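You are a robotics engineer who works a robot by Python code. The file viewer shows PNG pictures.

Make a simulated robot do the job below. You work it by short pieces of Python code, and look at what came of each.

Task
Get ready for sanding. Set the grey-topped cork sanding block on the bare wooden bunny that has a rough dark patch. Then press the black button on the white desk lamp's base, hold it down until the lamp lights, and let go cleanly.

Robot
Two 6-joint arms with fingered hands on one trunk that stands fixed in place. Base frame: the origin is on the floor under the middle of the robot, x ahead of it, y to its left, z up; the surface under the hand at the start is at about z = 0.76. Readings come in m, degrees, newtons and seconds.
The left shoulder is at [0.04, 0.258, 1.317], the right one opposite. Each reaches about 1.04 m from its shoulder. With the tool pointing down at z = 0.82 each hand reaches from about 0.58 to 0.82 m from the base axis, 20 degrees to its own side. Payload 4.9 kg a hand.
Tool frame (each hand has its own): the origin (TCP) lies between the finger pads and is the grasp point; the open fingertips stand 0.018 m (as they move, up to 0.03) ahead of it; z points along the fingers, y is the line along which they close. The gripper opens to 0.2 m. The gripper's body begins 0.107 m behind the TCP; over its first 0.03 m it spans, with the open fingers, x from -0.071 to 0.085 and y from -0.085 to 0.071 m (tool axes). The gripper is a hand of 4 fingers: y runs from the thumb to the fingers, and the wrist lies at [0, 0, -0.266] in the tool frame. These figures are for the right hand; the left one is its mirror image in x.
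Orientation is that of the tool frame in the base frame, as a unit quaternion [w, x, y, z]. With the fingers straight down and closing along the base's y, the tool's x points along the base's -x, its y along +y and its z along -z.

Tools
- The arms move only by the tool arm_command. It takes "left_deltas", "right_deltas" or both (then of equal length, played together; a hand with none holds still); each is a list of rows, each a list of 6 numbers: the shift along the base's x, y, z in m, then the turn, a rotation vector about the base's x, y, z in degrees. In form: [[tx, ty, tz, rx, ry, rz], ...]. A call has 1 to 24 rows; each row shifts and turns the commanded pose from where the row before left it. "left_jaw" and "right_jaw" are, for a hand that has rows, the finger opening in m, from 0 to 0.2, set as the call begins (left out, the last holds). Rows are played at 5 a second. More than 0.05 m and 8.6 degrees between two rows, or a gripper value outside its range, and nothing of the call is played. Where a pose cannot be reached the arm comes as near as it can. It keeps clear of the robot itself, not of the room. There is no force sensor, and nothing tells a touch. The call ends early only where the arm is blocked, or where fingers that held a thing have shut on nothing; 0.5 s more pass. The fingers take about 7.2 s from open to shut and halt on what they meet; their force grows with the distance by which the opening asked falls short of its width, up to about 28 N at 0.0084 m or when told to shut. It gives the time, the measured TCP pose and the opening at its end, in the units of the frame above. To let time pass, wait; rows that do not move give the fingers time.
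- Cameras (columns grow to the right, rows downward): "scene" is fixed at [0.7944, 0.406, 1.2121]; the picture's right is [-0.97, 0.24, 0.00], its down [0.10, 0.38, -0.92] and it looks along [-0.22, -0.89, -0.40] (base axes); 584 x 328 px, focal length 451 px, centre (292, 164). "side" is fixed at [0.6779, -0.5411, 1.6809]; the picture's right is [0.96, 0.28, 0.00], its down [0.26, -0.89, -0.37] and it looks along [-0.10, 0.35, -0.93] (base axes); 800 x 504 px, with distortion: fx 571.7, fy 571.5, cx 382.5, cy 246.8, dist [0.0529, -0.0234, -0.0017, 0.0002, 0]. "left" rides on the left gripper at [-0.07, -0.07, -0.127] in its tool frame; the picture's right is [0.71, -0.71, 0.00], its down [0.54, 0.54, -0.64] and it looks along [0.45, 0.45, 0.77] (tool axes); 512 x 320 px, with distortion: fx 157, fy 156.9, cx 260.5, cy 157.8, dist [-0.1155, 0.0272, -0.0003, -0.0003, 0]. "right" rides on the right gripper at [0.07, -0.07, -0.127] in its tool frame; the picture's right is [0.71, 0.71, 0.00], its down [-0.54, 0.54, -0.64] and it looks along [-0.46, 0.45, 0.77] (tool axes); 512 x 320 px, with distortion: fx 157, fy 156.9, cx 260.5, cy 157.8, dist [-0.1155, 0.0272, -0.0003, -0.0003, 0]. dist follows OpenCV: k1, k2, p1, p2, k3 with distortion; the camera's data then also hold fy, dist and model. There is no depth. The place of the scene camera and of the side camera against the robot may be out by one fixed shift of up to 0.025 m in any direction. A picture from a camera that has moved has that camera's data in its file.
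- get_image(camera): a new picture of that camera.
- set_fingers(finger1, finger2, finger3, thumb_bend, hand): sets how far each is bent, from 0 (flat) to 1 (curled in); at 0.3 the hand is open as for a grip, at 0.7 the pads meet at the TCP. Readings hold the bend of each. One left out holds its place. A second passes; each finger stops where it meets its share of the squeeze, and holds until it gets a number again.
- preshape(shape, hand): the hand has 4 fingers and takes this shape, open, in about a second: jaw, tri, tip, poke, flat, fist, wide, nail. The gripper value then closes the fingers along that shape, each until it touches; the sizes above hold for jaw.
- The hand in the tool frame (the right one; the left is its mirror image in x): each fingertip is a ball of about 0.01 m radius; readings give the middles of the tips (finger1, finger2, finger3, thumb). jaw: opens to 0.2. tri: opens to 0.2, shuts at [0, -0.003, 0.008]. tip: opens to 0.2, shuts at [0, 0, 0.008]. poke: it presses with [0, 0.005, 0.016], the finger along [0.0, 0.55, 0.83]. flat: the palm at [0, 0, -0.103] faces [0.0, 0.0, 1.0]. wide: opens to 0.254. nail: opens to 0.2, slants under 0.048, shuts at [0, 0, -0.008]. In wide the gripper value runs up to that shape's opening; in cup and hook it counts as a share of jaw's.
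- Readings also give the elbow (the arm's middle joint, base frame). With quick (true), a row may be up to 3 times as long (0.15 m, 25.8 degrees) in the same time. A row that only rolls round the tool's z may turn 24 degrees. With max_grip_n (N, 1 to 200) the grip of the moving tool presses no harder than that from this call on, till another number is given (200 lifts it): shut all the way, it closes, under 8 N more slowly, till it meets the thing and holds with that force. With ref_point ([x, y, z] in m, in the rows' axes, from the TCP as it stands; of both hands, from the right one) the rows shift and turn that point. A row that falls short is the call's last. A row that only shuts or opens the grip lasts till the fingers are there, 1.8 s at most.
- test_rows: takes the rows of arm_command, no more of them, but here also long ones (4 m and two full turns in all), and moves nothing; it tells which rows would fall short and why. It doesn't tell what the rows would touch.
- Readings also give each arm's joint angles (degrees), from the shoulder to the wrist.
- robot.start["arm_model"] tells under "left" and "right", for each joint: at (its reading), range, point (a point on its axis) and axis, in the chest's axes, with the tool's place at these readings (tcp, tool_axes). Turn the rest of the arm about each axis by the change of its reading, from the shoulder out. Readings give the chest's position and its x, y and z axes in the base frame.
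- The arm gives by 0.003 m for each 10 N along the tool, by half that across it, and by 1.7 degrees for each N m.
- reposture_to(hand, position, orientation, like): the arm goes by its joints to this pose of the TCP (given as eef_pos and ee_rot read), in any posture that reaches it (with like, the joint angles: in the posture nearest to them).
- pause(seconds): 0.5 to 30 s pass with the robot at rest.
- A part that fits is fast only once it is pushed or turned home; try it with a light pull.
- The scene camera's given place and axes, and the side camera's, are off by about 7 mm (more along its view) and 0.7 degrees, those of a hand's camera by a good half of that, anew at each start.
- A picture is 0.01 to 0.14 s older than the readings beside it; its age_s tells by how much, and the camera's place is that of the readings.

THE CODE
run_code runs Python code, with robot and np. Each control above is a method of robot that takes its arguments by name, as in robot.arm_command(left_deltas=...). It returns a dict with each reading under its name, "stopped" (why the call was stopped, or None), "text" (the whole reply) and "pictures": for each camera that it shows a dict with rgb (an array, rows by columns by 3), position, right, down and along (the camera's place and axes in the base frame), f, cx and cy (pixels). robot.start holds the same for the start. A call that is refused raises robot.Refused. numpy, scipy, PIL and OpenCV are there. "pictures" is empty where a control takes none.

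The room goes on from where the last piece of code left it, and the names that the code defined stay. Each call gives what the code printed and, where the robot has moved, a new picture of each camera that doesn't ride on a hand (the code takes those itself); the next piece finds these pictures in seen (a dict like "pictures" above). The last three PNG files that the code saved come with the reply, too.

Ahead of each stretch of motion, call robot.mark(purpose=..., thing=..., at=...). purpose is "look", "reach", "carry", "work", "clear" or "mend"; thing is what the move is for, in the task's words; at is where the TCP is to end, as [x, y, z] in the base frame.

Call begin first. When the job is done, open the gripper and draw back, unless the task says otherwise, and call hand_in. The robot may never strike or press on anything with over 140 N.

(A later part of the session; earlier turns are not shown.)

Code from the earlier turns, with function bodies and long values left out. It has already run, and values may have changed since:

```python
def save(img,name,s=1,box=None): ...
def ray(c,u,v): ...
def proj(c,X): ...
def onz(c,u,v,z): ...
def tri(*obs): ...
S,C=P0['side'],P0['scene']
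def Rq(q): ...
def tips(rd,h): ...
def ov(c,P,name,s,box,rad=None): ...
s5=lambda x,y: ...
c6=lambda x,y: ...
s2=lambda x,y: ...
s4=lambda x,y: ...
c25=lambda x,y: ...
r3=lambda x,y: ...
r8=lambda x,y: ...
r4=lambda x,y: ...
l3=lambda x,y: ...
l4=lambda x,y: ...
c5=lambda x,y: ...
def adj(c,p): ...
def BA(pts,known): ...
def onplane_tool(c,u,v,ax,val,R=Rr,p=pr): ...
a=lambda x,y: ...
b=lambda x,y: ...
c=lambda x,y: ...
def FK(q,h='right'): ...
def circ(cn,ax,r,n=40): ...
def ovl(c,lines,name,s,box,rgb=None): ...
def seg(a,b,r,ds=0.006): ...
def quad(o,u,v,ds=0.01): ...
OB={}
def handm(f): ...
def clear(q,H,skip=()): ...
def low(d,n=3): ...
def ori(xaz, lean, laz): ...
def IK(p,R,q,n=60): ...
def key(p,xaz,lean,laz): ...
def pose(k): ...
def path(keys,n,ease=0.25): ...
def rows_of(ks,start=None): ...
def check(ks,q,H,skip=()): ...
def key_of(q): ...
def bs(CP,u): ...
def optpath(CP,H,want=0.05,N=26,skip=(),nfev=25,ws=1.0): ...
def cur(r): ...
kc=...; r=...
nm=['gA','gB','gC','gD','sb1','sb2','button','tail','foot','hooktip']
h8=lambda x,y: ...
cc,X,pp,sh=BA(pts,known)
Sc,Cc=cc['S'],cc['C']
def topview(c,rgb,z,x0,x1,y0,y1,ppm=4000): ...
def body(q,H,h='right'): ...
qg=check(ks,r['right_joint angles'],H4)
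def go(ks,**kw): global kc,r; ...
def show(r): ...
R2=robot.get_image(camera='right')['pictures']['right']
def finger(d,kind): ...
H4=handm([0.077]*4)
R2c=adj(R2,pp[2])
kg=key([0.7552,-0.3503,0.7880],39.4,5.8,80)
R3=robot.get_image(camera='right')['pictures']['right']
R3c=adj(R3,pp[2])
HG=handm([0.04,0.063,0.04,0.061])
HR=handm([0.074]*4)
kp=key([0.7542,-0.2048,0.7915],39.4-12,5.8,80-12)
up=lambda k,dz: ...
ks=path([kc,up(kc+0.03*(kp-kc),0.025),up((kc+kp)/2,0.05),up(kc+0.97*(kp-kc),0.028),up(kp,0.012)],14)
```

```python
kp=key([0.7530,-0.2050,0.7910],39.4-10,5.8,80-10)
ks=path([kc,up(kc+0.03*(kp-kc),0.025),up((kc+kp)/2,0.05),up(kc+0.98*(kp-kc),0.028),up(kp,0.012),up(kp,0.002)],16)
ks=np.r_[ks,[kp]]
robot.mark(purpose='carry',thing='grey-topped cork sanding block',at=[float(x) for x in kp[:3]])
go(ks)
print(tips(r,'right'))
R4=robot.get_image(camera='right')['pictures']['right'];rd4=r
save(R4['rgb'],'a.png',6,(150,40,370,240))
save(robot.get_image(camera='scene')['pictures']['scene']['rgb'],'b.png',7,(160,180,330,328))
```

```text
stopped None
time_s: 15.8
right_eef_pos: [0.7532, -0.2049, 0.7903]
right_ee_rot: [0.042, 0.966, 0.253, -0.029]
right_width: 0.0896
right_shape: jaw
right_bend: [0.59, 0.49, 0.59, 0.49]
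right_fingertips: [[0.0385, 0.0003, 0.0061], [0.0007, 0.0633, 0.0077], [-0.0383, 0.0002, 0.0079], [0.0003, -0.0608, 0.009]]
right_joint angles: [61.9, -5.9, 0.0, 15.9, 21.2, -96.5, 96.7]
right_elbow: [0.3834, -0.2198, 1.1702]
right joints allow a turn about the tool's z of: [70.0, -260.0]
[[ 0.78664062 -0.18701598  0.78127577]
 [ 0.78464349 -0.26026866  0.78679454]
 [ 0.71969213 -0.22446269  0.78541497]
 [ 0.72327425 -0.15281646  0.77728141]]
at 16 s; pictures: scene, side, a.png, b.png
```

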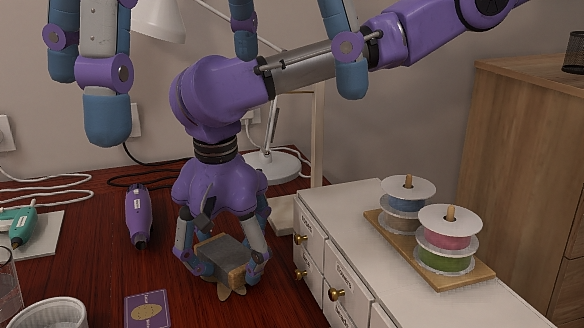

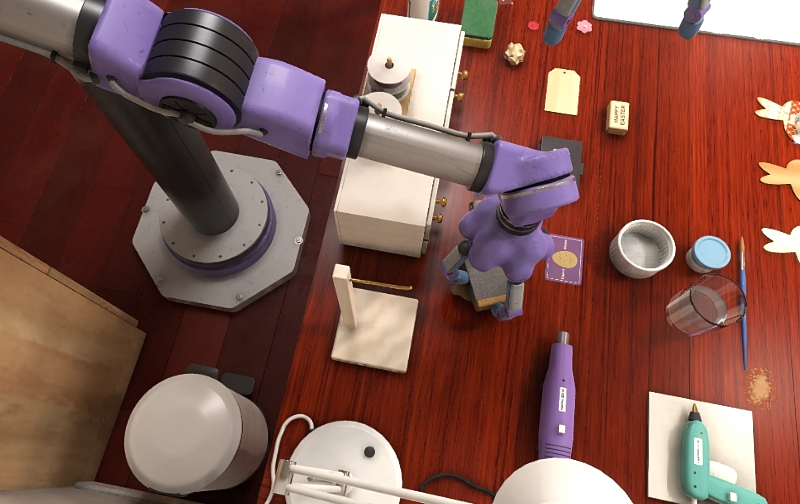

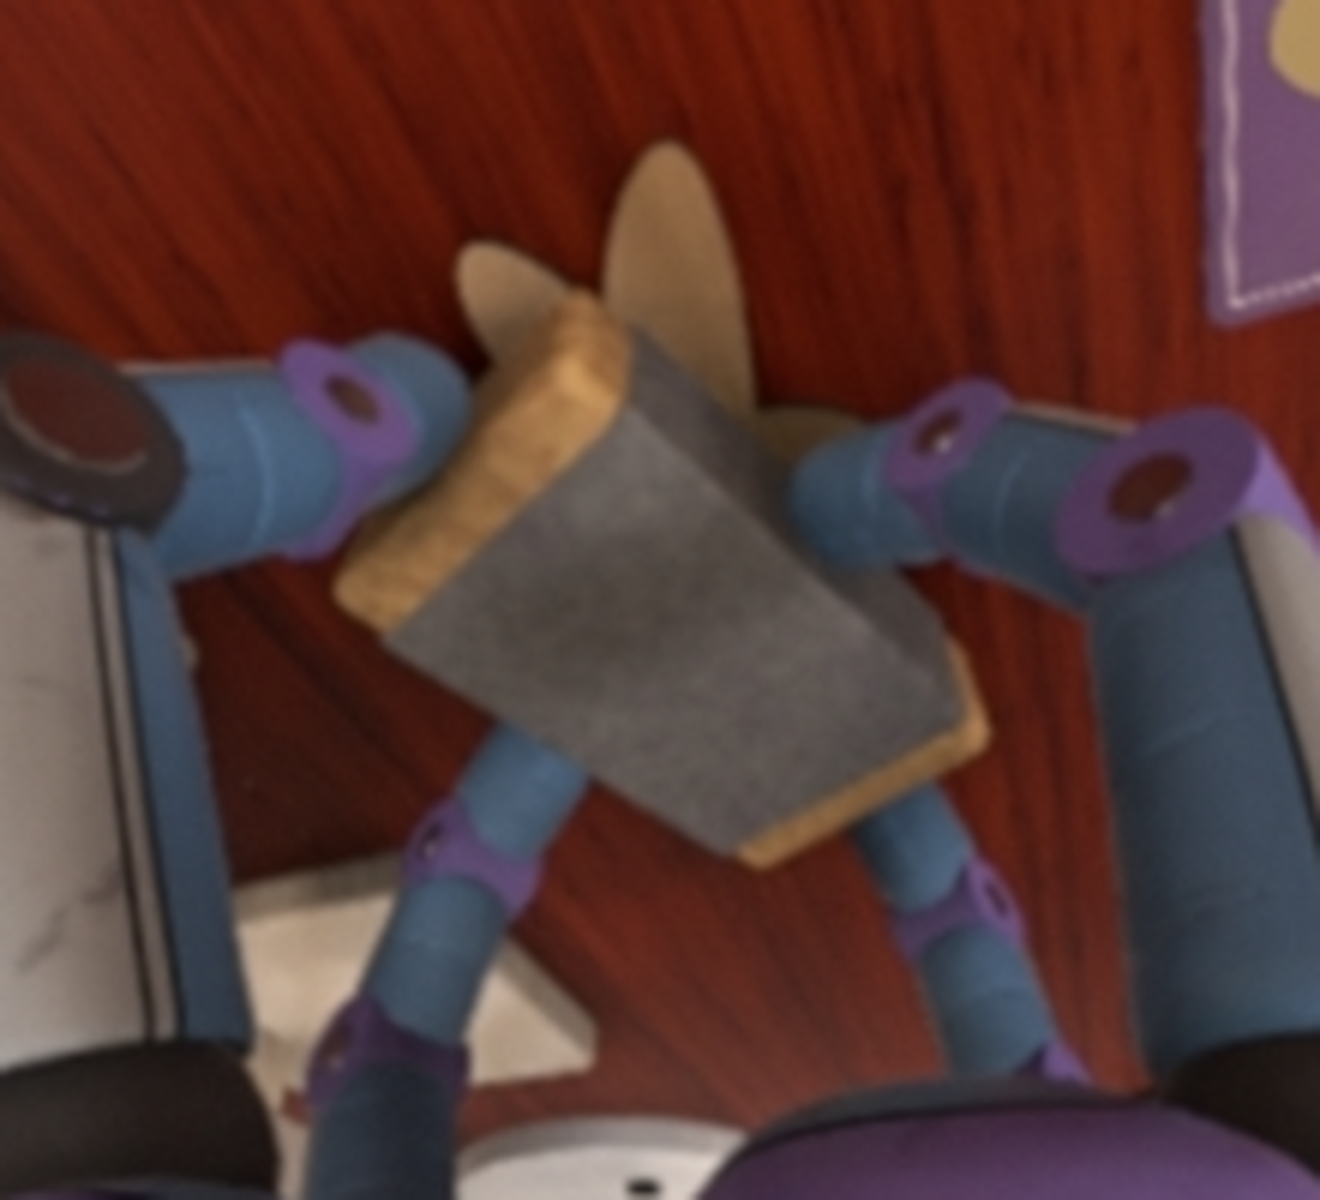

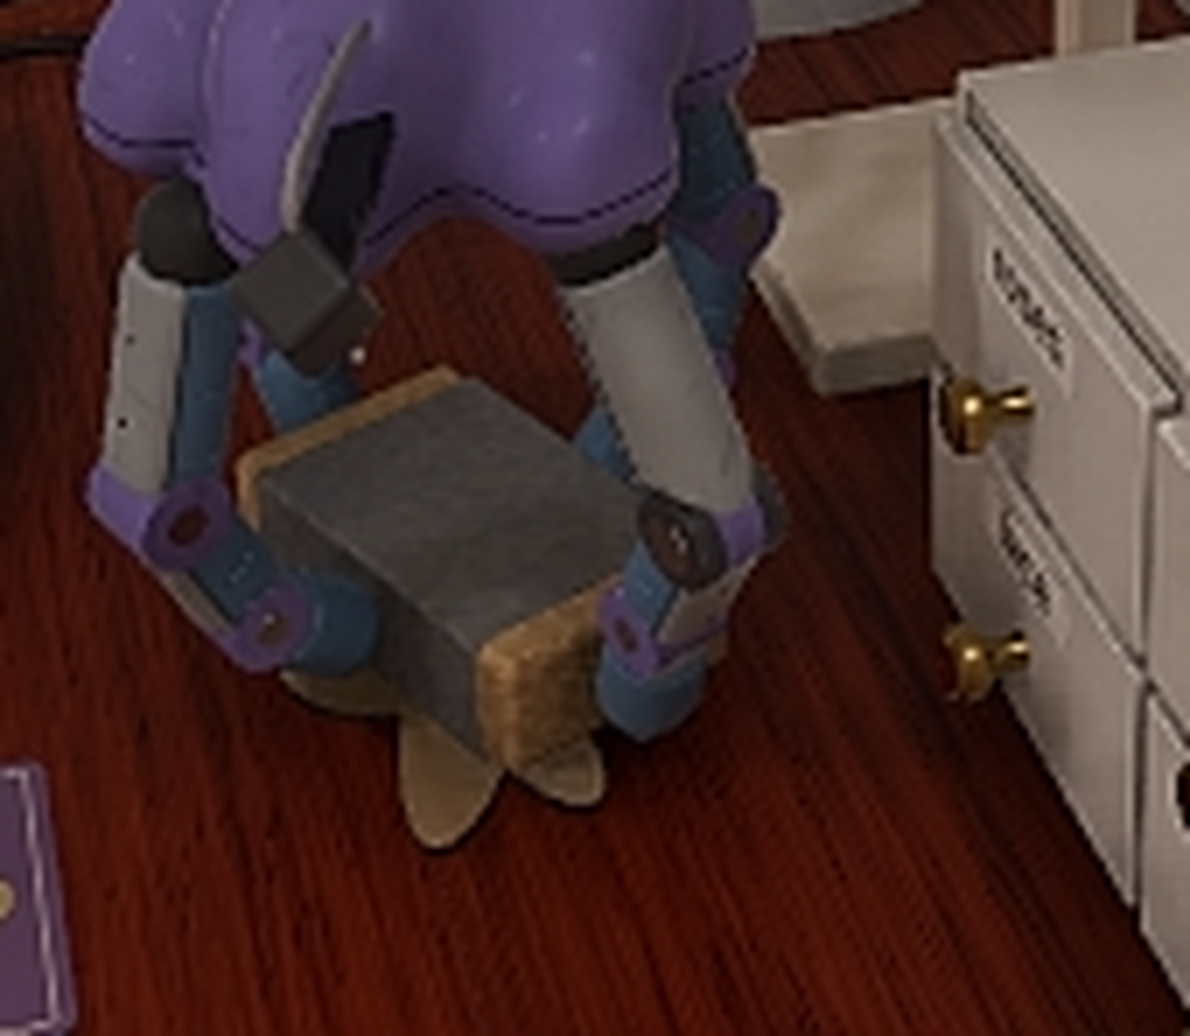

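```python
kl=key([0.762,-0.255,0.885],42,6,75)
ks2=path([kc,up(kc,0.035),key([0.757,-0.218,0.862],33,6,72),kl],7)
check(ks2,r['right_joint angles'],HR)
robot.mark(purpose='clear',thing='grey-topped cork sanding block',at=[float(x) for x in kl[:3]])
go(np.array([kc]*11),right_jaw=0.128)
ft=np.array(r['right_fingertips'])
if ft[1,1]>0.069 and ft[3,1]<-0.068 and ft[0,0]>0.05 and ft[2,0]<-0.05:
    go(ks2)
    robot.mark(purpose='reach',thing="black button on the desk lamp's base",at=[0.652,-0.522,0.80])
    r=robot.preshape(shape='poke',hand='right');show(r)
R5=robot.get_image(camera='right')['pictures']['right'];rd5=r
save(R5['rgb'],'a.png',3)
save(robot.get_image(camera='scene')['pictures']['scene']['rgb'],'b.png',6,(140,90,330,328))
```

```text
max step 0.0234 3.68
[ 0.753 -0.205  0.791] [29.  2.  5.] [ 61.  -6.  17.  21. -97.  97.] 0.0 knobs:0.028 drawer:0.036 sbase:0.039
[ 0.753 -0.205  0.802] [29.  2.  5.] [  59.   -6.   23.   23. -102.   98.] 0.0 knobs:0.027 drawer:0.036 sbase:0.043
[ 0.753 -0.205  0.825] [29.  2.  5.] [  57.   -6.   30.   27. -109.  101.] 0.0 knobs:0.030 drawer:0.036 sbase:0.057
[ 0.755 -0.21   0.848] [31.  2.  6.] [  56.   -6.   34.   29. -114.  102.] 0.0 knobs:0.033 drawer:0.047 sbase:0.072
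[ 0.757 -0.22   0.864] [33.  2.  6.] [  57.   -5.   36.   31. -117.  100.] 0.0 knobs:0.040 drawer:0.054 sbase:0.085
[ 0.759 -0.232  0.876] [37.  2.  6.] [  57.   -4.   38.   32. -119.   97.] 0.0 knobs:0.049 drawer:0.052 hook:0.081
[ 0.761 -0.247  0.883] [40.  2.  6.] [  57.   -3.   39.   34. -121.   93.] 0.0 drawer:0.048 knobs:0.061 hook:0.067
[ 0.762 -0.255  0.885] [42.  2.  6.] [  57.   -2.   39.   34. -121.   90.] 0.0 drawer:0.046 hook:0.064 knobs:0.067
stopped None
time_s: 18.7
right_eef_pos: [0.7532, -0.2049, 0.7905]
right_ee_rot: [0.042, 0.966, 0.253, -0.029]
right_width: 0.1282
right_shape: jaw
right_bend: [0.44, 0.44, 0.45, 0.44]
right_fingertips: [[0.0738, -0.0001, 0.0075], [-0.0009, 0.0737, 0.0082], [-0.0729, 0.0008, 0.008], [0.0, -0.0746, 0.008]]
right_joint angles: [61.9, -5.9, 0.0, 15.9, 21.2, -96.6, 96.7]
right_elbow: [0.3834, -0.2198, 1.1702]
right joints allow a turn about the tool's z of: [70.0, -260.0]
stopped None
time_s: 20.6
right_eef_pos: [0.7636, -0.2541, 0.8846]
right_ee_rot: [0.044, 0.932, 0.359, -0.03]
right_width: 0.1282
right_shape: jaw
right_bend: [0.44, 0.44, 0.45, 0.44]
right_fingertips: [[0.0738, -0.0001, 0.0075], [-0.0009, 0.0737, 0.0082], [-0.0729, 0.0008, 0.008], [0.0, -0.0746, 0.008]]
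right_joint angles: [57.0, -2.5, 0.0, 38.9, 34.0, -120.6, 90.4]
right_elbow: [0.3719, -0.2431, 1.1432]
right joints allow a turn about the tool's z of: [80.0, -260.0]
stopped None
time_s: 22.2
right_eef_pos: [0.7636, -0.2539, 0.8846]
right_ee_rot: [0.044, 0.932, 0.359, -0.03]
right_width: 0.0
right_shape: poke
right_bend: [0.75, 0.75, 0.75, 0.83]
right_fingertips: [[0.0321, 0.0003, -0.0348], [0.0001, 0.0332, -0.0374], [-0.0327, -0.0003, -0.0373], [0.0006, 0.0064, 0.0039]]
right_joint angles: [57.0, -2.5, 0.0, 39.0, 34.0, -120.5, 90.5]
right_elbow: [0.3719, -0.2431, 1.1432]
at 22 s; pictures: scene, side, a.png, b.png
```

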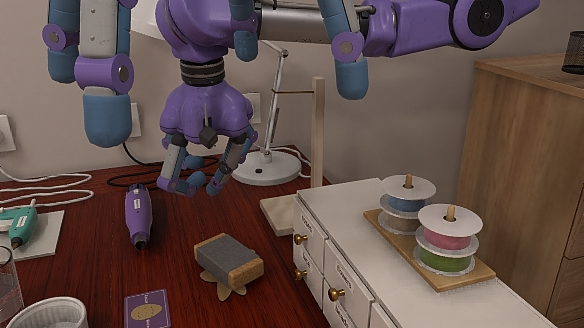

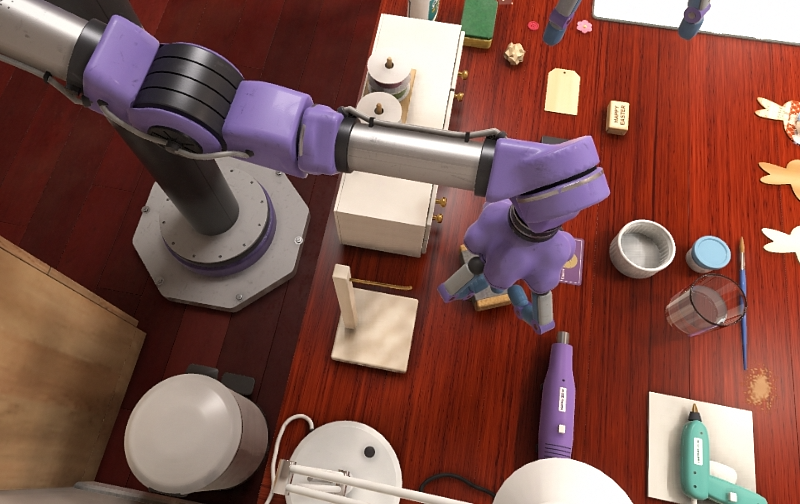

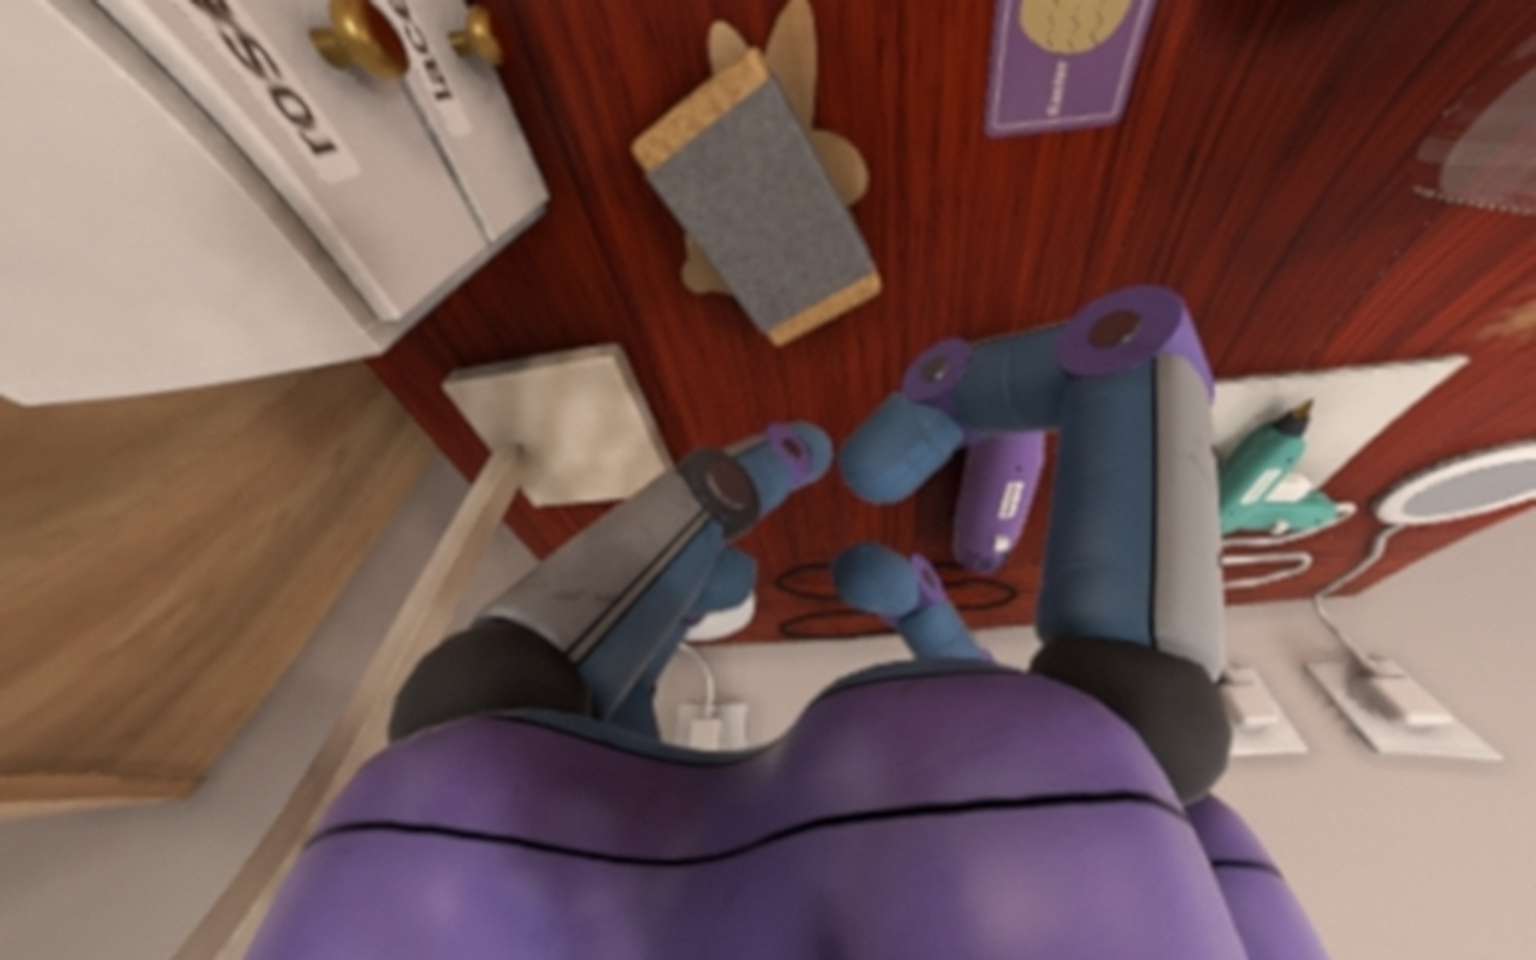

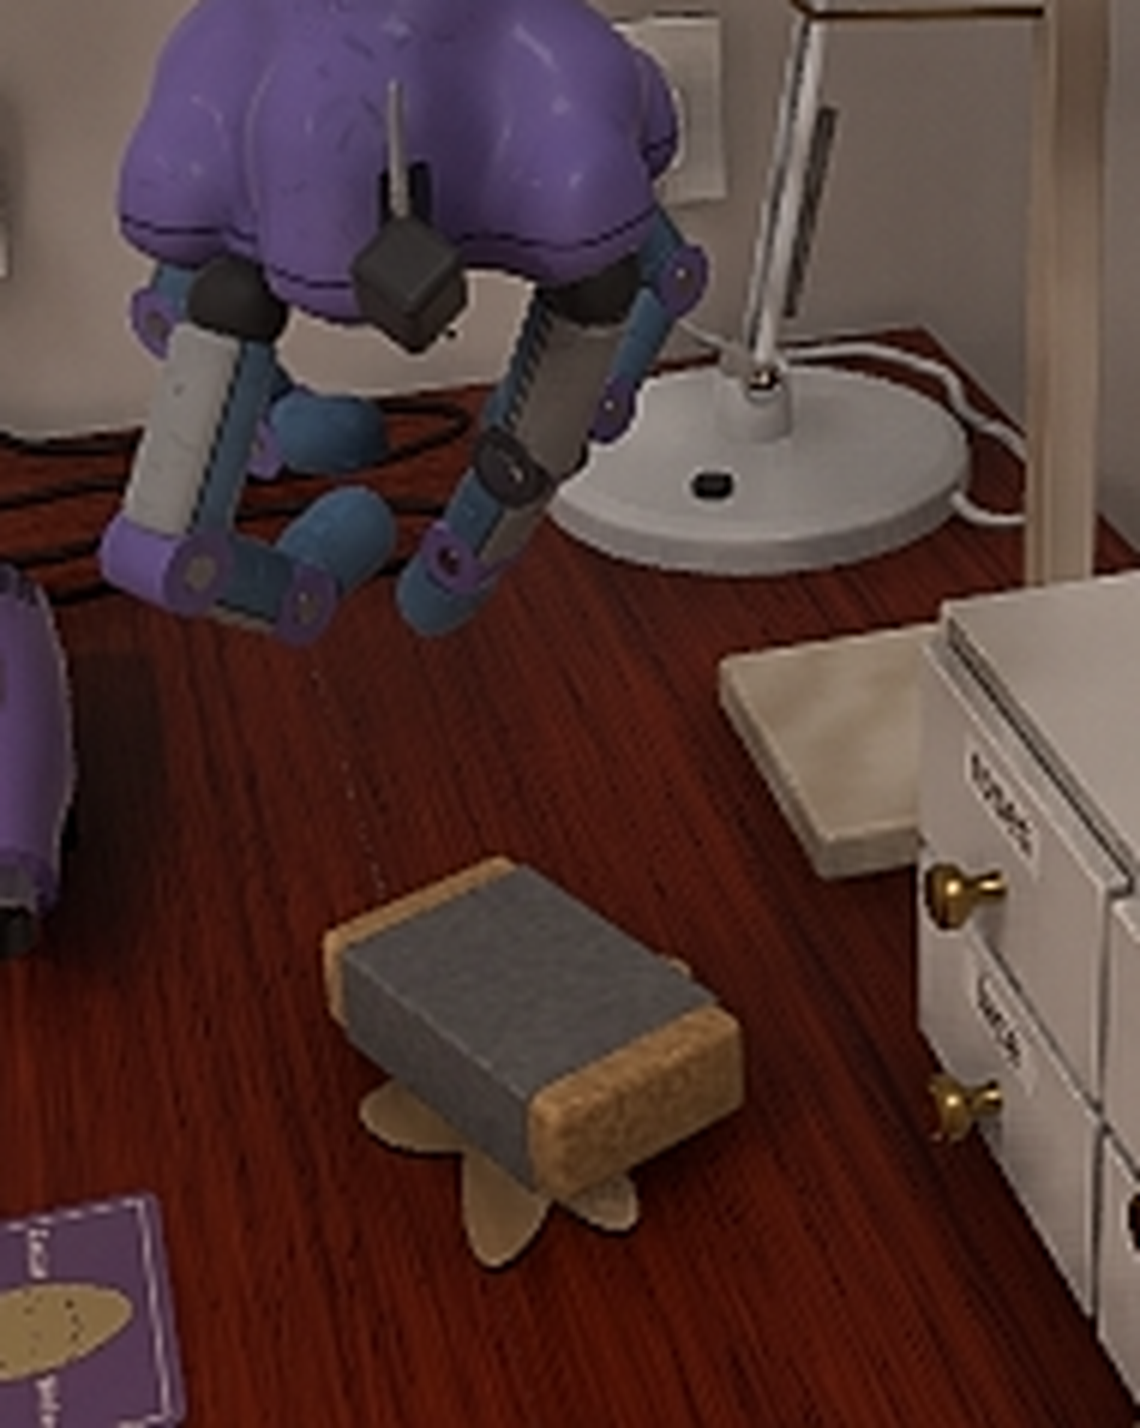

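```python
def ony(c,u,v,y):
    o,d=ray(c,u,v);return o+d*(y-o[1])/d[1]
e1=ony(Cc,185,42,-0.555);e2=ony(Cc,114,20,-0.541);print(e1,e2)
rc=(e1+e2)/2;rr_=np.linalg.norm(e1-e2)/2;t_=(e2-e1)/2/rr_;sa=np.cross(t_,[-0.1,0.995,0]);print(rc,rr_,sa)
rings=[circ(rc+sa*d,sa,rad) for d,rad in [(0,rr_),(0.02,rr_*.97),(0.04,rr_*0.88),(0.06,rr_*.78),(0.08,rr_*.65),(0.1,rr_*.55),(0.13,0.03)]]
ovl(Sc,rings,'a.png',4,(440,400,700,504),rgb=S['rgb'])
OB['shade']=np.concatenate([np.c_[g_,np.full(len(g_),0.005)] for g_ in rings])
def finger_pts(d,J,rs=(0.016,0.014,0.012)):
    P_=[np.r_[np.array(d)*r_,z] for r_,z in J];return np.concatenate([seg(P_[i],P_[i+1],rs[i],0.012) for i in range(3)])
tk=[(0.052,-0.11),(0.088,-0.055),(0.06,-0.026),(0.0325,-0.0365)]
H=[finger_pts(d,tk) for d in [(1,0),(0,1),(-1,0)]]+[finger_pts((0,-1),[(0.052,-0.11),(0.031,-0.053),(0.011,-0.019),(-0.0055,0.0055)])]
H.append(np.c_[circ(np.array([0,0,-0.122]),np.array([0,0,1.]),0.048,17),np.full(17,0.023)]);H.append(np.c_[circ(np.array([0,0,-0.145]),np.array([0,0,1.]),0.04,17),np.full(17,0.023)])
H+=[seg([0,0,-0.165],[0,0,-0.24],0.036,0.015),[[0,0,-0.266,0.054]],[[0.073,-0.073,-0.134,0.022]],seg([0.073,-0.073,-0.14],[0.04,-0.04,-0.15],0.015,0.015)]
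HP=np.concatenate(H)
TIP=np.array([0,0.0056,0.0053]);BTN=X['button'].copy()
res=[]
for lean in (14,17,20,23,26):
  for laz in (20,27,34,41,48,55):
    for xaz in (60,70,80,90,100):
        R=ori(xaz,lean,laz);p=BTN+[0,0,0.006]-R@TIP
        q,e=IK(p,R,[50,16,0,35,35,-120,25])
        if e>1e-4 or q[3]<18: continue
        d=clear(q,HP);res.append((round(min(d.values()),4),xaz,lean,laz,q.round(),low(d,4)))
res.sort(key=lambda t:-t[0])
for x in res[:25]: print(x)
```

```text
[ 0.78567851 -0.555       1.06707275] [ 0.91200609 -0.541       1.1143663 ]
[ 0.8488423  -0.548       1.09071953] 0.06780733477049518 [-0.3469911  -0.03487348  0.93718436]
(np.float64(0.0252), 100, 23, 41, array([  53.,   15.,    0.,   28.,   30., -118.,   16.]), 'lamparm:0.025 post:0.032 shade:0.037 sbase:0.042')
(np.float64(0.024), 100, 23, 48, array([  48.,   15.,    0.,   36.,   31., -120.,   18.]), 'post:0.024 lamparm:0.025 sbase:0.038 hook:0.045')
(np.float64(0.0239), 100, 20, 41, array([  49.,   17.,    0.,   35.,   35., -120.,   17.]), 'lamparm:0.024 shade:0.039 post:0.039 sbase:0.046')
(np.float64(0.0234), 100, 20, 34, array([  53.,   17.,    0.,   28.,   35., -118.,   15.]), 'lamparm:0.023 shade:0.028 post:0.046 sbase:0.049')
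(np.float64(0.0234), 100, 20, 48, array([  46.,   16.,    0.,   40.,   35., -121.,   18.]), 'lamparm:0.023 post:0.034 sbase:0.042 shade:0.050')
(np.float64(0.0225), 100, 20, 55, array([  43.,   16.,    0.,   45.,   35., -121.,   19.]), 'lamparm:0.023 post:0.030 sbase:0.039 hook:0.049')
(np.float64(0.0196), 100, 17, 48, array([  44.,   18.,    0.,   44.,   39., -121.,   18.]), 'lamparm:0.020 post:0.045 sbase:0.046 shade:0.051')
(np.float64(0.0195), 100, 17, 41, array([  47.,   18.,    0.,   40.,   39., -121.,   17.]), 'lamparm:0.020 shade:0.042 post:0.048 sbase:0.049')
(np.float64(0.0194), 100, 17, 55, array([  42.,   18.,    0.,   48.,   39., -121.,   18.]), 'lamparm:0.019 post:0.041 sbase:0.043 hook:0.060')
(np.float64(0.0193), 100, 17, 34, array([  49.,   18.,    0.,   35.,   40., -120.,   16.]), 'lamparm:0.019 shade:0.034 sbase:0.052 post:0.053')
(np.float64(0.0191), 100, 23, 55, array([  45.,   15.,    0.,   42.,   31., -120.,   19.]), 'post:0.019 lamparm:0.024 sbase:0.035 hook:0.038')
(np.float64(0.0189), 100, 17, 27, array([  52.,   18.,    0.,   30.,   40., -118.,   14.]), 'lamparm:0.019 shade:0.026 sbase:0.056 post:0.059')
(np.float64(0.0182), 100, 17, 20, array([  55.,   19.,    0.,   24.,   39., -116.,   12.]), 'lamparm:0.018 shade:0.019 sbase:0.059 post:0.066')
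(np.float64(0.0168), 90, 23, 41, array([  53.,   15.,    0.,   28.,   30., -118.,   26.]), 'lamparm:0.017 post:0.031 sbase:0.038 shade:0.038')
(np.float64(0.0161), 100, 26, 48, array([  51.,   14.,    0.,   30.,   26., -118.,   18.]), 'post:0.016 lamparm:0.026 sbase:0.035 hook:0.037')
(np.float64(0.0156), 90, 23, 48, array([  48.,   15.,    0.,   36.,   31., -120.,   28.]), 'lamparm:0.016 post:0.023 sbase:0.034 hook:0.044')
(np.float64(0.0153), 90, 26, 48, array([  51.,   14.,    0.,   31.,   26., -118.,   28.]), 'post:0.015 lamparm:0.017 sbase:0.030 hook:0.036')
(np.float64(0.0148), 90, 20, 34, array([  53.,   17.,    0.,   28.,   35., -118.,   25.]), 'lamparm:0.015 shade:0.029 sbase:0.045 post:0.045')
(np.float64(0.0148), 90, 20, 41, array([  49.,   17.,    0.,   35.,   35., -120.,   27.]), 'lamparm:0.015 post:0.038 shade:0.039 sbase:0.042')
(np.float64(0.0143), 90, 23, 55, array([  45.,   15.,    0.,   43.,   31., -120.,   29.]), 'lamparm:0.014 post:0.018 sbase:0.031 hook:0.037')
(np.float64(0.0142), 90, 20, 48, array([  46.,   16.,    0.,   40.,   35., -121.,   28.]), 'lamparm:0.014 post:0.033 sbase:0.039 shade:0.050')
(np.float64(0.013), 90, 20, 55, array([  43.,   16.,    0.,   46.,   35., -121.,   29.]), 'lamparm:0.013 post:0.029 sbase:0.036 hook:0.048')
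(np.float64(0.0125), 90, 17, 27, array([  52.,   18.,    0.,   30.,   40., -119.,   24.]), 'lamparm:0.012 shade:0.027 sbase:0.052 post:0.058')
(np.float64(0.0125), 90, 17, 34, array([  49.,   18.,    0.,   35.,   40., -120.,   26.]), 'lamparm:0.013 shade:0.034 sbase:0.048 post:0.053')
(np.float64(0.0125), 90, 17, 41, array([  46.,   18.,    0.,   40.,   40., -121.,   27.]), 'lamparm:0.012 shade:0.043 sbase:0.045 post:0.047')
at 22 s; pictures: a.png
```

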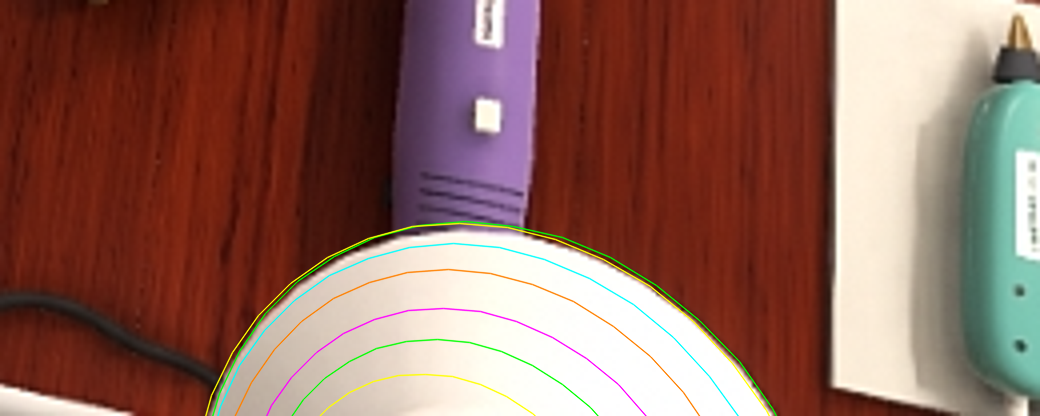

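```python
for xaz in (100,105,110,115):
    R=ori(xaz,21,40);p=BTN+[0,0,0.006]-R@TIP
    q,e=IK(p,R,[50,16,0,35,35,-120,25]);print(xaz,q.round(),low(clear(q,HP),4),np.degrees(np.arccos(-(R@[0,.55,.83])[2])).round(), (R.T@[0,0,1]).round(2))
XAZ=105
RB=ori(XAZ,21,40)
kb=key(BTN+[0,0,0.010]-RB@TIP,XAZ,21,40)   # tip just touching
kbh=kb+np.r_[0.001,0.003,0.022,0,0,0]
q=np.array(r['right_joint angles']);CP=[]
for k in [kc,key([0.765,-0.30,0.895],48,7,70),key([0.755,-0.36,0.90],58,10,60),key([0.72,-0.43,0.88],80,14,50),key([0.675,-0.49,0.845],100,19,42),kbh]:
    q,e=IK(*pose(k),q);CP.append(q);print(q.round(),e)
CP=optpath(CP,HP,skip=('gun','spools','knobs','wall','left'),nfev=15,want=0.05)
Kd=np.array([key_of(q) for q in bs(CP,np.linspace(0,1,60))]);Kd[0]=kc;Kd[-1]=kbh
ks=path(Kd,20,0.3)
check(ks,CP[0],HP)
```

```text
100 [  51.   16.    0.   32.   33. -119.   16.] lamparm:0.024 shade:0.037 post:0.037 sbase:0.045 19.0 [-0.18 -0.31 -0.93]
105 [  51.   16.    0.   31.   33. -119.   11.] lamparm:0.023 shade:0.036 post:0.038 sbase:0.048 18.0 [-0.15 -0.32 -0.93]
110 [  51.   16.    0.   31.   33. -119.    6.] lamparm:0.022 shade:0.036 post:0.038 sbase:0.051 16.0 [-0.12 -0.34 -0.93]
115 [  51.   16.    0.   31.   33. -118.    1.] lamparm:0.020 shade:0.035 post:0.039 sbase:0.054 15.0 [-0.09 -0.35 -0.93]
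[  57.   -2.    0.   39.   34. -121.   90.] 2.82977042405286e-16
[  59.    1.    0.   36.   35. -121.   82.] 4.560255062099283e-16
[  61.    5.    0.   34.   36. -122.   69.] 3.4093730779261387e-16
[  57.   10.    0.   36.   38. -126.   45.] 5.255191757633087e-16
[  53.   14.    0.   36.   38. -127.   22.] 2.5199044205858808e-14
[  50.   17.    0.   38.   38. -126.   15.] 5.726542451113607e-13
max step 0.0291 6.19
[ 0.762 -0.255  0.885] [42.  2.  6.] [  57.   -2.   39.   34. -121.   90.] 0.0 hook:0.067 post:0.092 drawer:0.092
[ 0.763 -0.262  0.885] [43.  2.  6.] [  57.   -2.   39.   34. -120.   89.] 0.0 hook:0.065 post:0.088 drawer:0.094
[ 0.764 -0.274  0.884] [44.  1.  6.] [  57.   -1.   38.   34. -120.   87.] 0.0 hook:0.063 post:0.083 drawer:0.099
[ 0.766 -0.29   0.884] [45.  1.  6.] [  58.    0.   37.   34. -119.   84.] 0.0 hook:0.059 post:0.077 drawer:0.107
[ 0.767 -0.311  0.884] [48.  1.  7.] [  58.    2.   37.   34. -118.   80.] 0.0 hook:0.053 post:0.069 gun:0.112
[ 0.768 -0.338  0.885] [50.  1.  7.] [  58.    4.   36.   34. -117.   75.] 0.0 hook:0.047 post:0.062 gun:0.108
[ 0.768 -0.367  0.884] [53.  1.  7.] [  58.    6.   36.   34. -116.   70.] 0.0 hook:0.046 post:0.055 shade:0.092
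[ 0.766 -0.395  0.88 ] [56. -0.  8.] [  57.    8.   37.   34. -114.   65.] 0.0 post:0.049 hook:0.051 shade:0.072
[ 0.762 -0.423  0.874] [59. -1.  9.] [  56.   10.   38.   34. -113.   59.] 0.0 post:0.045 shade:0.058 hook:0.059
[ 0.756 -0.449  0.867] [62. -2. 10.] [  54.   12.   41.   34. -111.   54.] 0.0 post:0.045 shade:0.051 hook:0.054
[ 0.748 -0.472  0.86 ] [66. -3. 11.] [  51.   14.   44.   35. -111.   49.] 0.0 post:0.044 shade:0.044 hook:0.046
[ 0.735 -0.488  0.853] [71. -3. 12.] [  48.   15.   47.   35. -111.   44.] 0.0 shade:0.043 hook:0.043 post:0.045
[ 0.721 -0.497  0.848] [76. -2. 12.] [  46.   16.   50.   37. -113.   39.] 0.0 hook:0.045 post:0.046 shade:0.047
[ 0.705 -0.501  0.844] [82. -0. 12.] [  44.   17.   52.   39. -116.   36.] 0.0 post:0.045 lamparm:0.047 hook:0.049
[ 0.691 -0.503  0.84 ] [87.  2. 13.] [  44.   17.   52.   40. -120.   32.] 0.0 post:0.044 lamparm:0.047 shade:0.053
[ 0.678 -0.506  0.836] [92.  5. 13.] [  44.   17.   51.   41. -122.   28.] 0.0 post:0.043 lamparm:0.046 shade:0.051
[ 0.668 -0.51   0.831] [97.  8. 13.] [  45.   17.   48.   41. -124.   24.] 0.0 post:0.043 lamparm:0.045 shade:0.046
[ 0.66  -0.514  0.827] [100.  11.  13.] [  46.   17.   45.   40. -125.   21.] 0.0 shade:0.041 lamparm:0.041 post:0.042
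[ 0.654 -0.517  0.824] [102.  13.  13.] [  48.   17.   42.   39. -126.   18.] 0.0 lamparm:0.036 shade:0.036 post:0.043
[ 0.649 -0.519  0.822] [104.  15.  13.] [  49.   17.   39.   39. -126.   16.] 0.0 lamparm:0.032 shade:0.034 post:0.043
[ 0.647 -0.521  0.821] [105.  16.  13.] [  50.   17.   38.   38. -126.   15.] 0.0 lamparm:0.029 shade:0.032 post:0.043
at 22 s; pictures: none, as the robot has not moved
```

```python
kbh=kb+np.r_[0.0,0.002,0.018,0,0,0]
ks=path([kc,key([0.764,-0.33,0.888],50,8,75),key([0.748,-0.41,0.878],61,10,72),key([0.708,-0.475,0.855],78,14,65),key([0.665,-0.51,0.833],97,19,48),kbh],19,0.3)
check(ks,CP[0],HP)
q=CP[0];mn=1
for k in ks:
    q,e=IK(*pose(k),q);mn=min(mn,min(clear(q,HP).values()))
if mn>0.027:
    robot.mark(purpose='reach',thing="black button on the desk lamp's base",at=[float(x) for x in kbh[:3]])
    go(ks)
    R6=robot.get_image(camera='right')['pictures']['right'];rd6=r
    p_,R_=cur(r);tp=p_+R_@TIP;print('tip',tp,tips(r,'right')[3])
    ov(adj(R6,pp[2]),[BTN,tp],'a.png',10,(200,70,330,190),0.008)
    C6=dict(Cc,rgb=robot.get_image(camera='scene')['pictures']['scene']['rgb'])
    ov(C6,[BTN,tp],'b.png',12,(215,115,315,200),0.01)
```

```text
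max step 0.0274 5.8
[ 0.762 -0.255  0.885] [42.  2.  6.] [  57.   -2.   39.   34. -121.   90.] 0.0 hook:0.067 post:0.092 drawer:0.092
[ 0.762 -0.262  0.886] [43.  2.  6.] [  57.   -2.   39.   34. -121.   89.] 0.0 hook:0.064 post:0.089 drawer:0.095
[ 0.763 -0.274  0.887] [44.  2.  6.] [  57.   -1.   38.   34. -120.   88.] 0.0 hook:0.061 post:0.084 drawer:0.099
[ 0.764 -0.29   0.887] [46.  2.  7.] [  58.    0.   38.   34. -120.   85.] 0.0 hook:0.058 post:0.078 drawer:0.107
[ 0.764 -0.311  0.888] [48.  2.  7.] [  58.    2.   37.   34. -120.   81.] 0.0 hook:0.051 post:0.071 gun:0.115
[ 0.764 -0.337  0.888] [51.  2.  8.] [  59.    3.   36.   34. -119.   76.] 0.0 hook:0.045 post:0.065 gun:0.112
[ 0.76  -0.364  0.886] [54.  2.  8.] [  58.    5.   36.   34. -118.   71.] 0.0 hook:0.042 post:0.057 shade:0.097
[ 0.754 -0.39   0.882] [58.  3.  9.] [  58.    7.   37.   35. -118.   66.] 0.0 hook:0.042 post:0.051 shade:0.079
[ 0.747 -0.412  0.878] [61.  3. 10.] [  57.    9.   37.   35. -118.   61.] 0.0 hook:0.046 post:0.047 shade:0.068
[ 0.738 -0.432  0.872] [66.  4. 10.] [  55.   10.   39.   35. -119.   56.] 0.0 post:0.044 hook:0.045 shade:0.061
[ 0.727 -0.451  0.866] [70.  4. 11.] [  54.   12.   40.   36. -120.   50.] 0.0 hook:0.030 post:0.042 shade:0.057
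[ 0.715 -0.467  0.859] [75.  5. 12.] [  52.   13.   42.   36. -121.   45.] 0.0 hook:0.022 post:0.038 shade:0.050
[ 0.704 -0.48   0.853] [80.  6. 13.] [  51.   14.   43.   37. -122.   41.] 0.0 hook:0.026 post:0.037 shade:0.046
[ 0.692 -0.49   0.847] [85.  8. 13.] [  50.   14.   43.   37. -123.   35.] 0.0 hook:0.035 post:0.037 shade:0.042
[ 0.681 -0.499  0.842] [90. 10. 14.] [  50.   15.   42.   37. -124.   30.] 0.0 post:0.038 shade:0.039 hook:0.045
[ 0.669 -0.507  0.836] [95. 12. 14.] [  49.   15.   41.   37. -125.   26.] 0.0 shade:0.036 post:0.038 lamparm:0.049
[ 0.66  -0.513  0.83 ] [99. 13. 14.] [  49.   16.   40.   38. -126.   22.] 0.0 shade:0.034 post:0.040 lamparm:0.043
[ 0.653 -0.517  0.824] [102.  15.  14.] [  49.   16.   39.   38. -126.   18.] 0.0 shade:0.033 lamparm:0.036 post:0.041
[ 0.649 -0.52   0.82 ] [104.  16.  14.] [  50.   16.   38.   38. -125.   16.] 0.0 lamparm:0.030 shade:0.033 post:0.042
[ 0.646 -0.522  0.817] [105.  16.  13.] [  50.   17.   37.   38. -125.   15.] 0.0 lamparm:0.027 shade:0.033 post:0.043
at 22 s; pictures: none, as the robot has not moved
```

```python
ks=path([kc,key([0.765,-0.33,0.887],48,8,78),key([0.753,-0.415,0.876],56,10,80),key([0.714,-0.482,0.850],71,13,75),key([0.667,-0.51,0.831],94,18,52),kbh],20,0.3)
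check(ks,CP[0],HP)
q=CP[0];mn=1
for k in ks:
    q,e=IK(*pose(k),q);mn=min(mn,min(clear(q,HP).values()))
if mn>0.026:
    robot.mark(purpose='reach',thing="black button on the desk lamp's base",at=[float(x) for x in kbh[:3]])
    go(ks)
    R6=robot.get_image(camera='right')['pictures']['right'];rd6=r
    p_,R_=cur(r);tp=p_+R_@TIP;print('tip',tp,tips(r,'right')[3])
    ov(adj(R6,pp[2]),[BTN,tp],'a.png',10,(200,70,330,190),0.008)
    C6=dict(Cc,rgb=robot.get_image(camera='scene')['pictures']['scene']['rgb'])
    ov(C6,[BTN,tp],'b.png',12,(215,115,315,200),0.01)
```

```text
max step 0.0296 6.18
[ 0.762 -0.255  0.885] [42.  2.  6.] [  57.   -2.   39.   34. -121.   90.] 0.0 hook:0.067 post:0.092 drawer:0.092
[ 0.763 -0.262  0.885] [43.  2.  6.] [  57.   -2.   39.   34. -120.   89.] 0.0 hook:0.065 post:0.089 drawer:0.095
[ 0.764 -0.273  0.886] [43.  2.  6.] [  57.   -1.   38.   34. -120.   88.] 0.0 hook:0.062 post:0.084 drawer:0.099
[ 0.765 -0.29   0.887] [45.  2.  7.] [  58.    0.   38.   34. -120.   85.] 0.0 hook:0.059 post:0.078 drawer:0.107
[ 0.765 -0.311  0.887] [46.  2.  7.] [  58.    2.   37.   34. -119.   82.] 0.0 hook:0.052 post:0.071 gun:0.114
[ 0.765 -0.337  0.887] [49.  2.  8.] [  58.    3.   37.   34. -118.   78.] 0.0 hook:0.045 post:0.064 gun:0.110
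[ 0.762 -0.366  0.885] [51.  2.  9.] [  58.    5.   36.   34. -118.   73.] 0.0 hook:0.043 post:0.056 shade:0.096
[ 0.758 -0.394  0.88 ] [54.  2.  9.] [  57.    8.   37.   34. -117.   69.] 0.0 hook:0.046 post:0.049 shade:0.077
[ 0.752 -0.419  0.875] [57.  2. 10.] [  56.    9.   38.   34. -116.   64.] 0.0 post:0.046 hook:0.051 shade:0.064
[ 0.743 -0.441  0.868] [60.  2. 11.] [  55.   11.   39.   34. -116.   59.] 0.0 post:0.043 hook:0.055 shade:0.059
[ 0.731 -0.462  0.86 ] [65.  2. 12.] [  53.   12.   41.   35. -117.   54.] 0.0 post:0.040 hook:0.042 shade:0.051
[ 0.719 -0.477  0.853] [69.  3. 12.] [  51.   14.   43.   35. -117.   49.] 0.0 hook:0.036 post:0.038 shade:0.046
[ 0.707 -0.487  0.847] [74.  4. 13.] [  49.   15.   45.   36. -119.   45.] 0.0 hook:0.037 post:0.037 shade:0.045
[ 0.696 -0.495  0.843] [79.  5. 13.] [  48.   15.   46.   37. -120.   40.] 0.0 post:0.037 hook:0.042 shade:0.044
[ 0.685 -0.501  0.839] [85.  7. 14.] [  48.   15.   45.   37. -122.   35.] 0.0 post:0.037 shade:0.043 hook:0.048
[ 0.674 -0.506  0.834] [90. 10. 14.] [  48.   16.   44.   38. -124.   30.] 0.0 post:0.038 shade:0.041 lamparm:0.047
[ 0.665 -0.511  0.83 ] [95. 11. 14.] [  48.   16.   43.   38. -125.   25.] 0.0 post:0.039 shade:0.039 lamparm:0.043
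[ 0.658 -0.515  0.825] [99. 13. 14.] [  48.   16.   41.   38. -125.   21.] 0.0 shade:0.037 lamparm:0.039 post:0.040
[ 0.652 -0.518  0.822] [102.  15.  14.] [  49.   16.   40.   38. -125.   18.] 0.0 lamparm:0.034 shade:0.035 post:0.041
[ 0.648 -0.52   0.819] [104.  15.  14.] [  49.   16.   38.   38. -125.   16.] 0.0 lamparm:0.030 shade:0.034 post:0.042
[ 0.646 -0.522  0.817] [105.  16.  13.] [  50.   17.   37.   38. -125.   15.] 0.0 lamparm:0.027 shade:0.033 post:0.043
stopped None
time_s: 26.7
right_eef_pos: [0.6474, -0.5215, 0.8167]
right_ee_rot: [-0.039, 0.599, 0.779, -0.18]
right_width: 0.0
right_shape: poke
right_bend: [0.75, 0.75, 0.75, 0.8]
right_fingertips: [[0.0336, 0.0005, -0.0381], [-0.0005, 0.0338, -0.0377], [-0.0334, 0.0, -0.0395], [-0.001, 0.0004, 0.0077]]
right_joint angles: [50.0, 16.5, 0.0, 36.6, 37.2, -124.9, 14.5]
right_elbow: [0.3356, -0.3623, 1.1093]
right joints allow a turn about the tool's z of: [150.0, -180.0]
tip [ 0.65108421 -0.52152261  0.80992681] [ 0.64591766 -0.52416121  0.80954664]
at 27 s; pictures: scene, side, a.png, b.png
```

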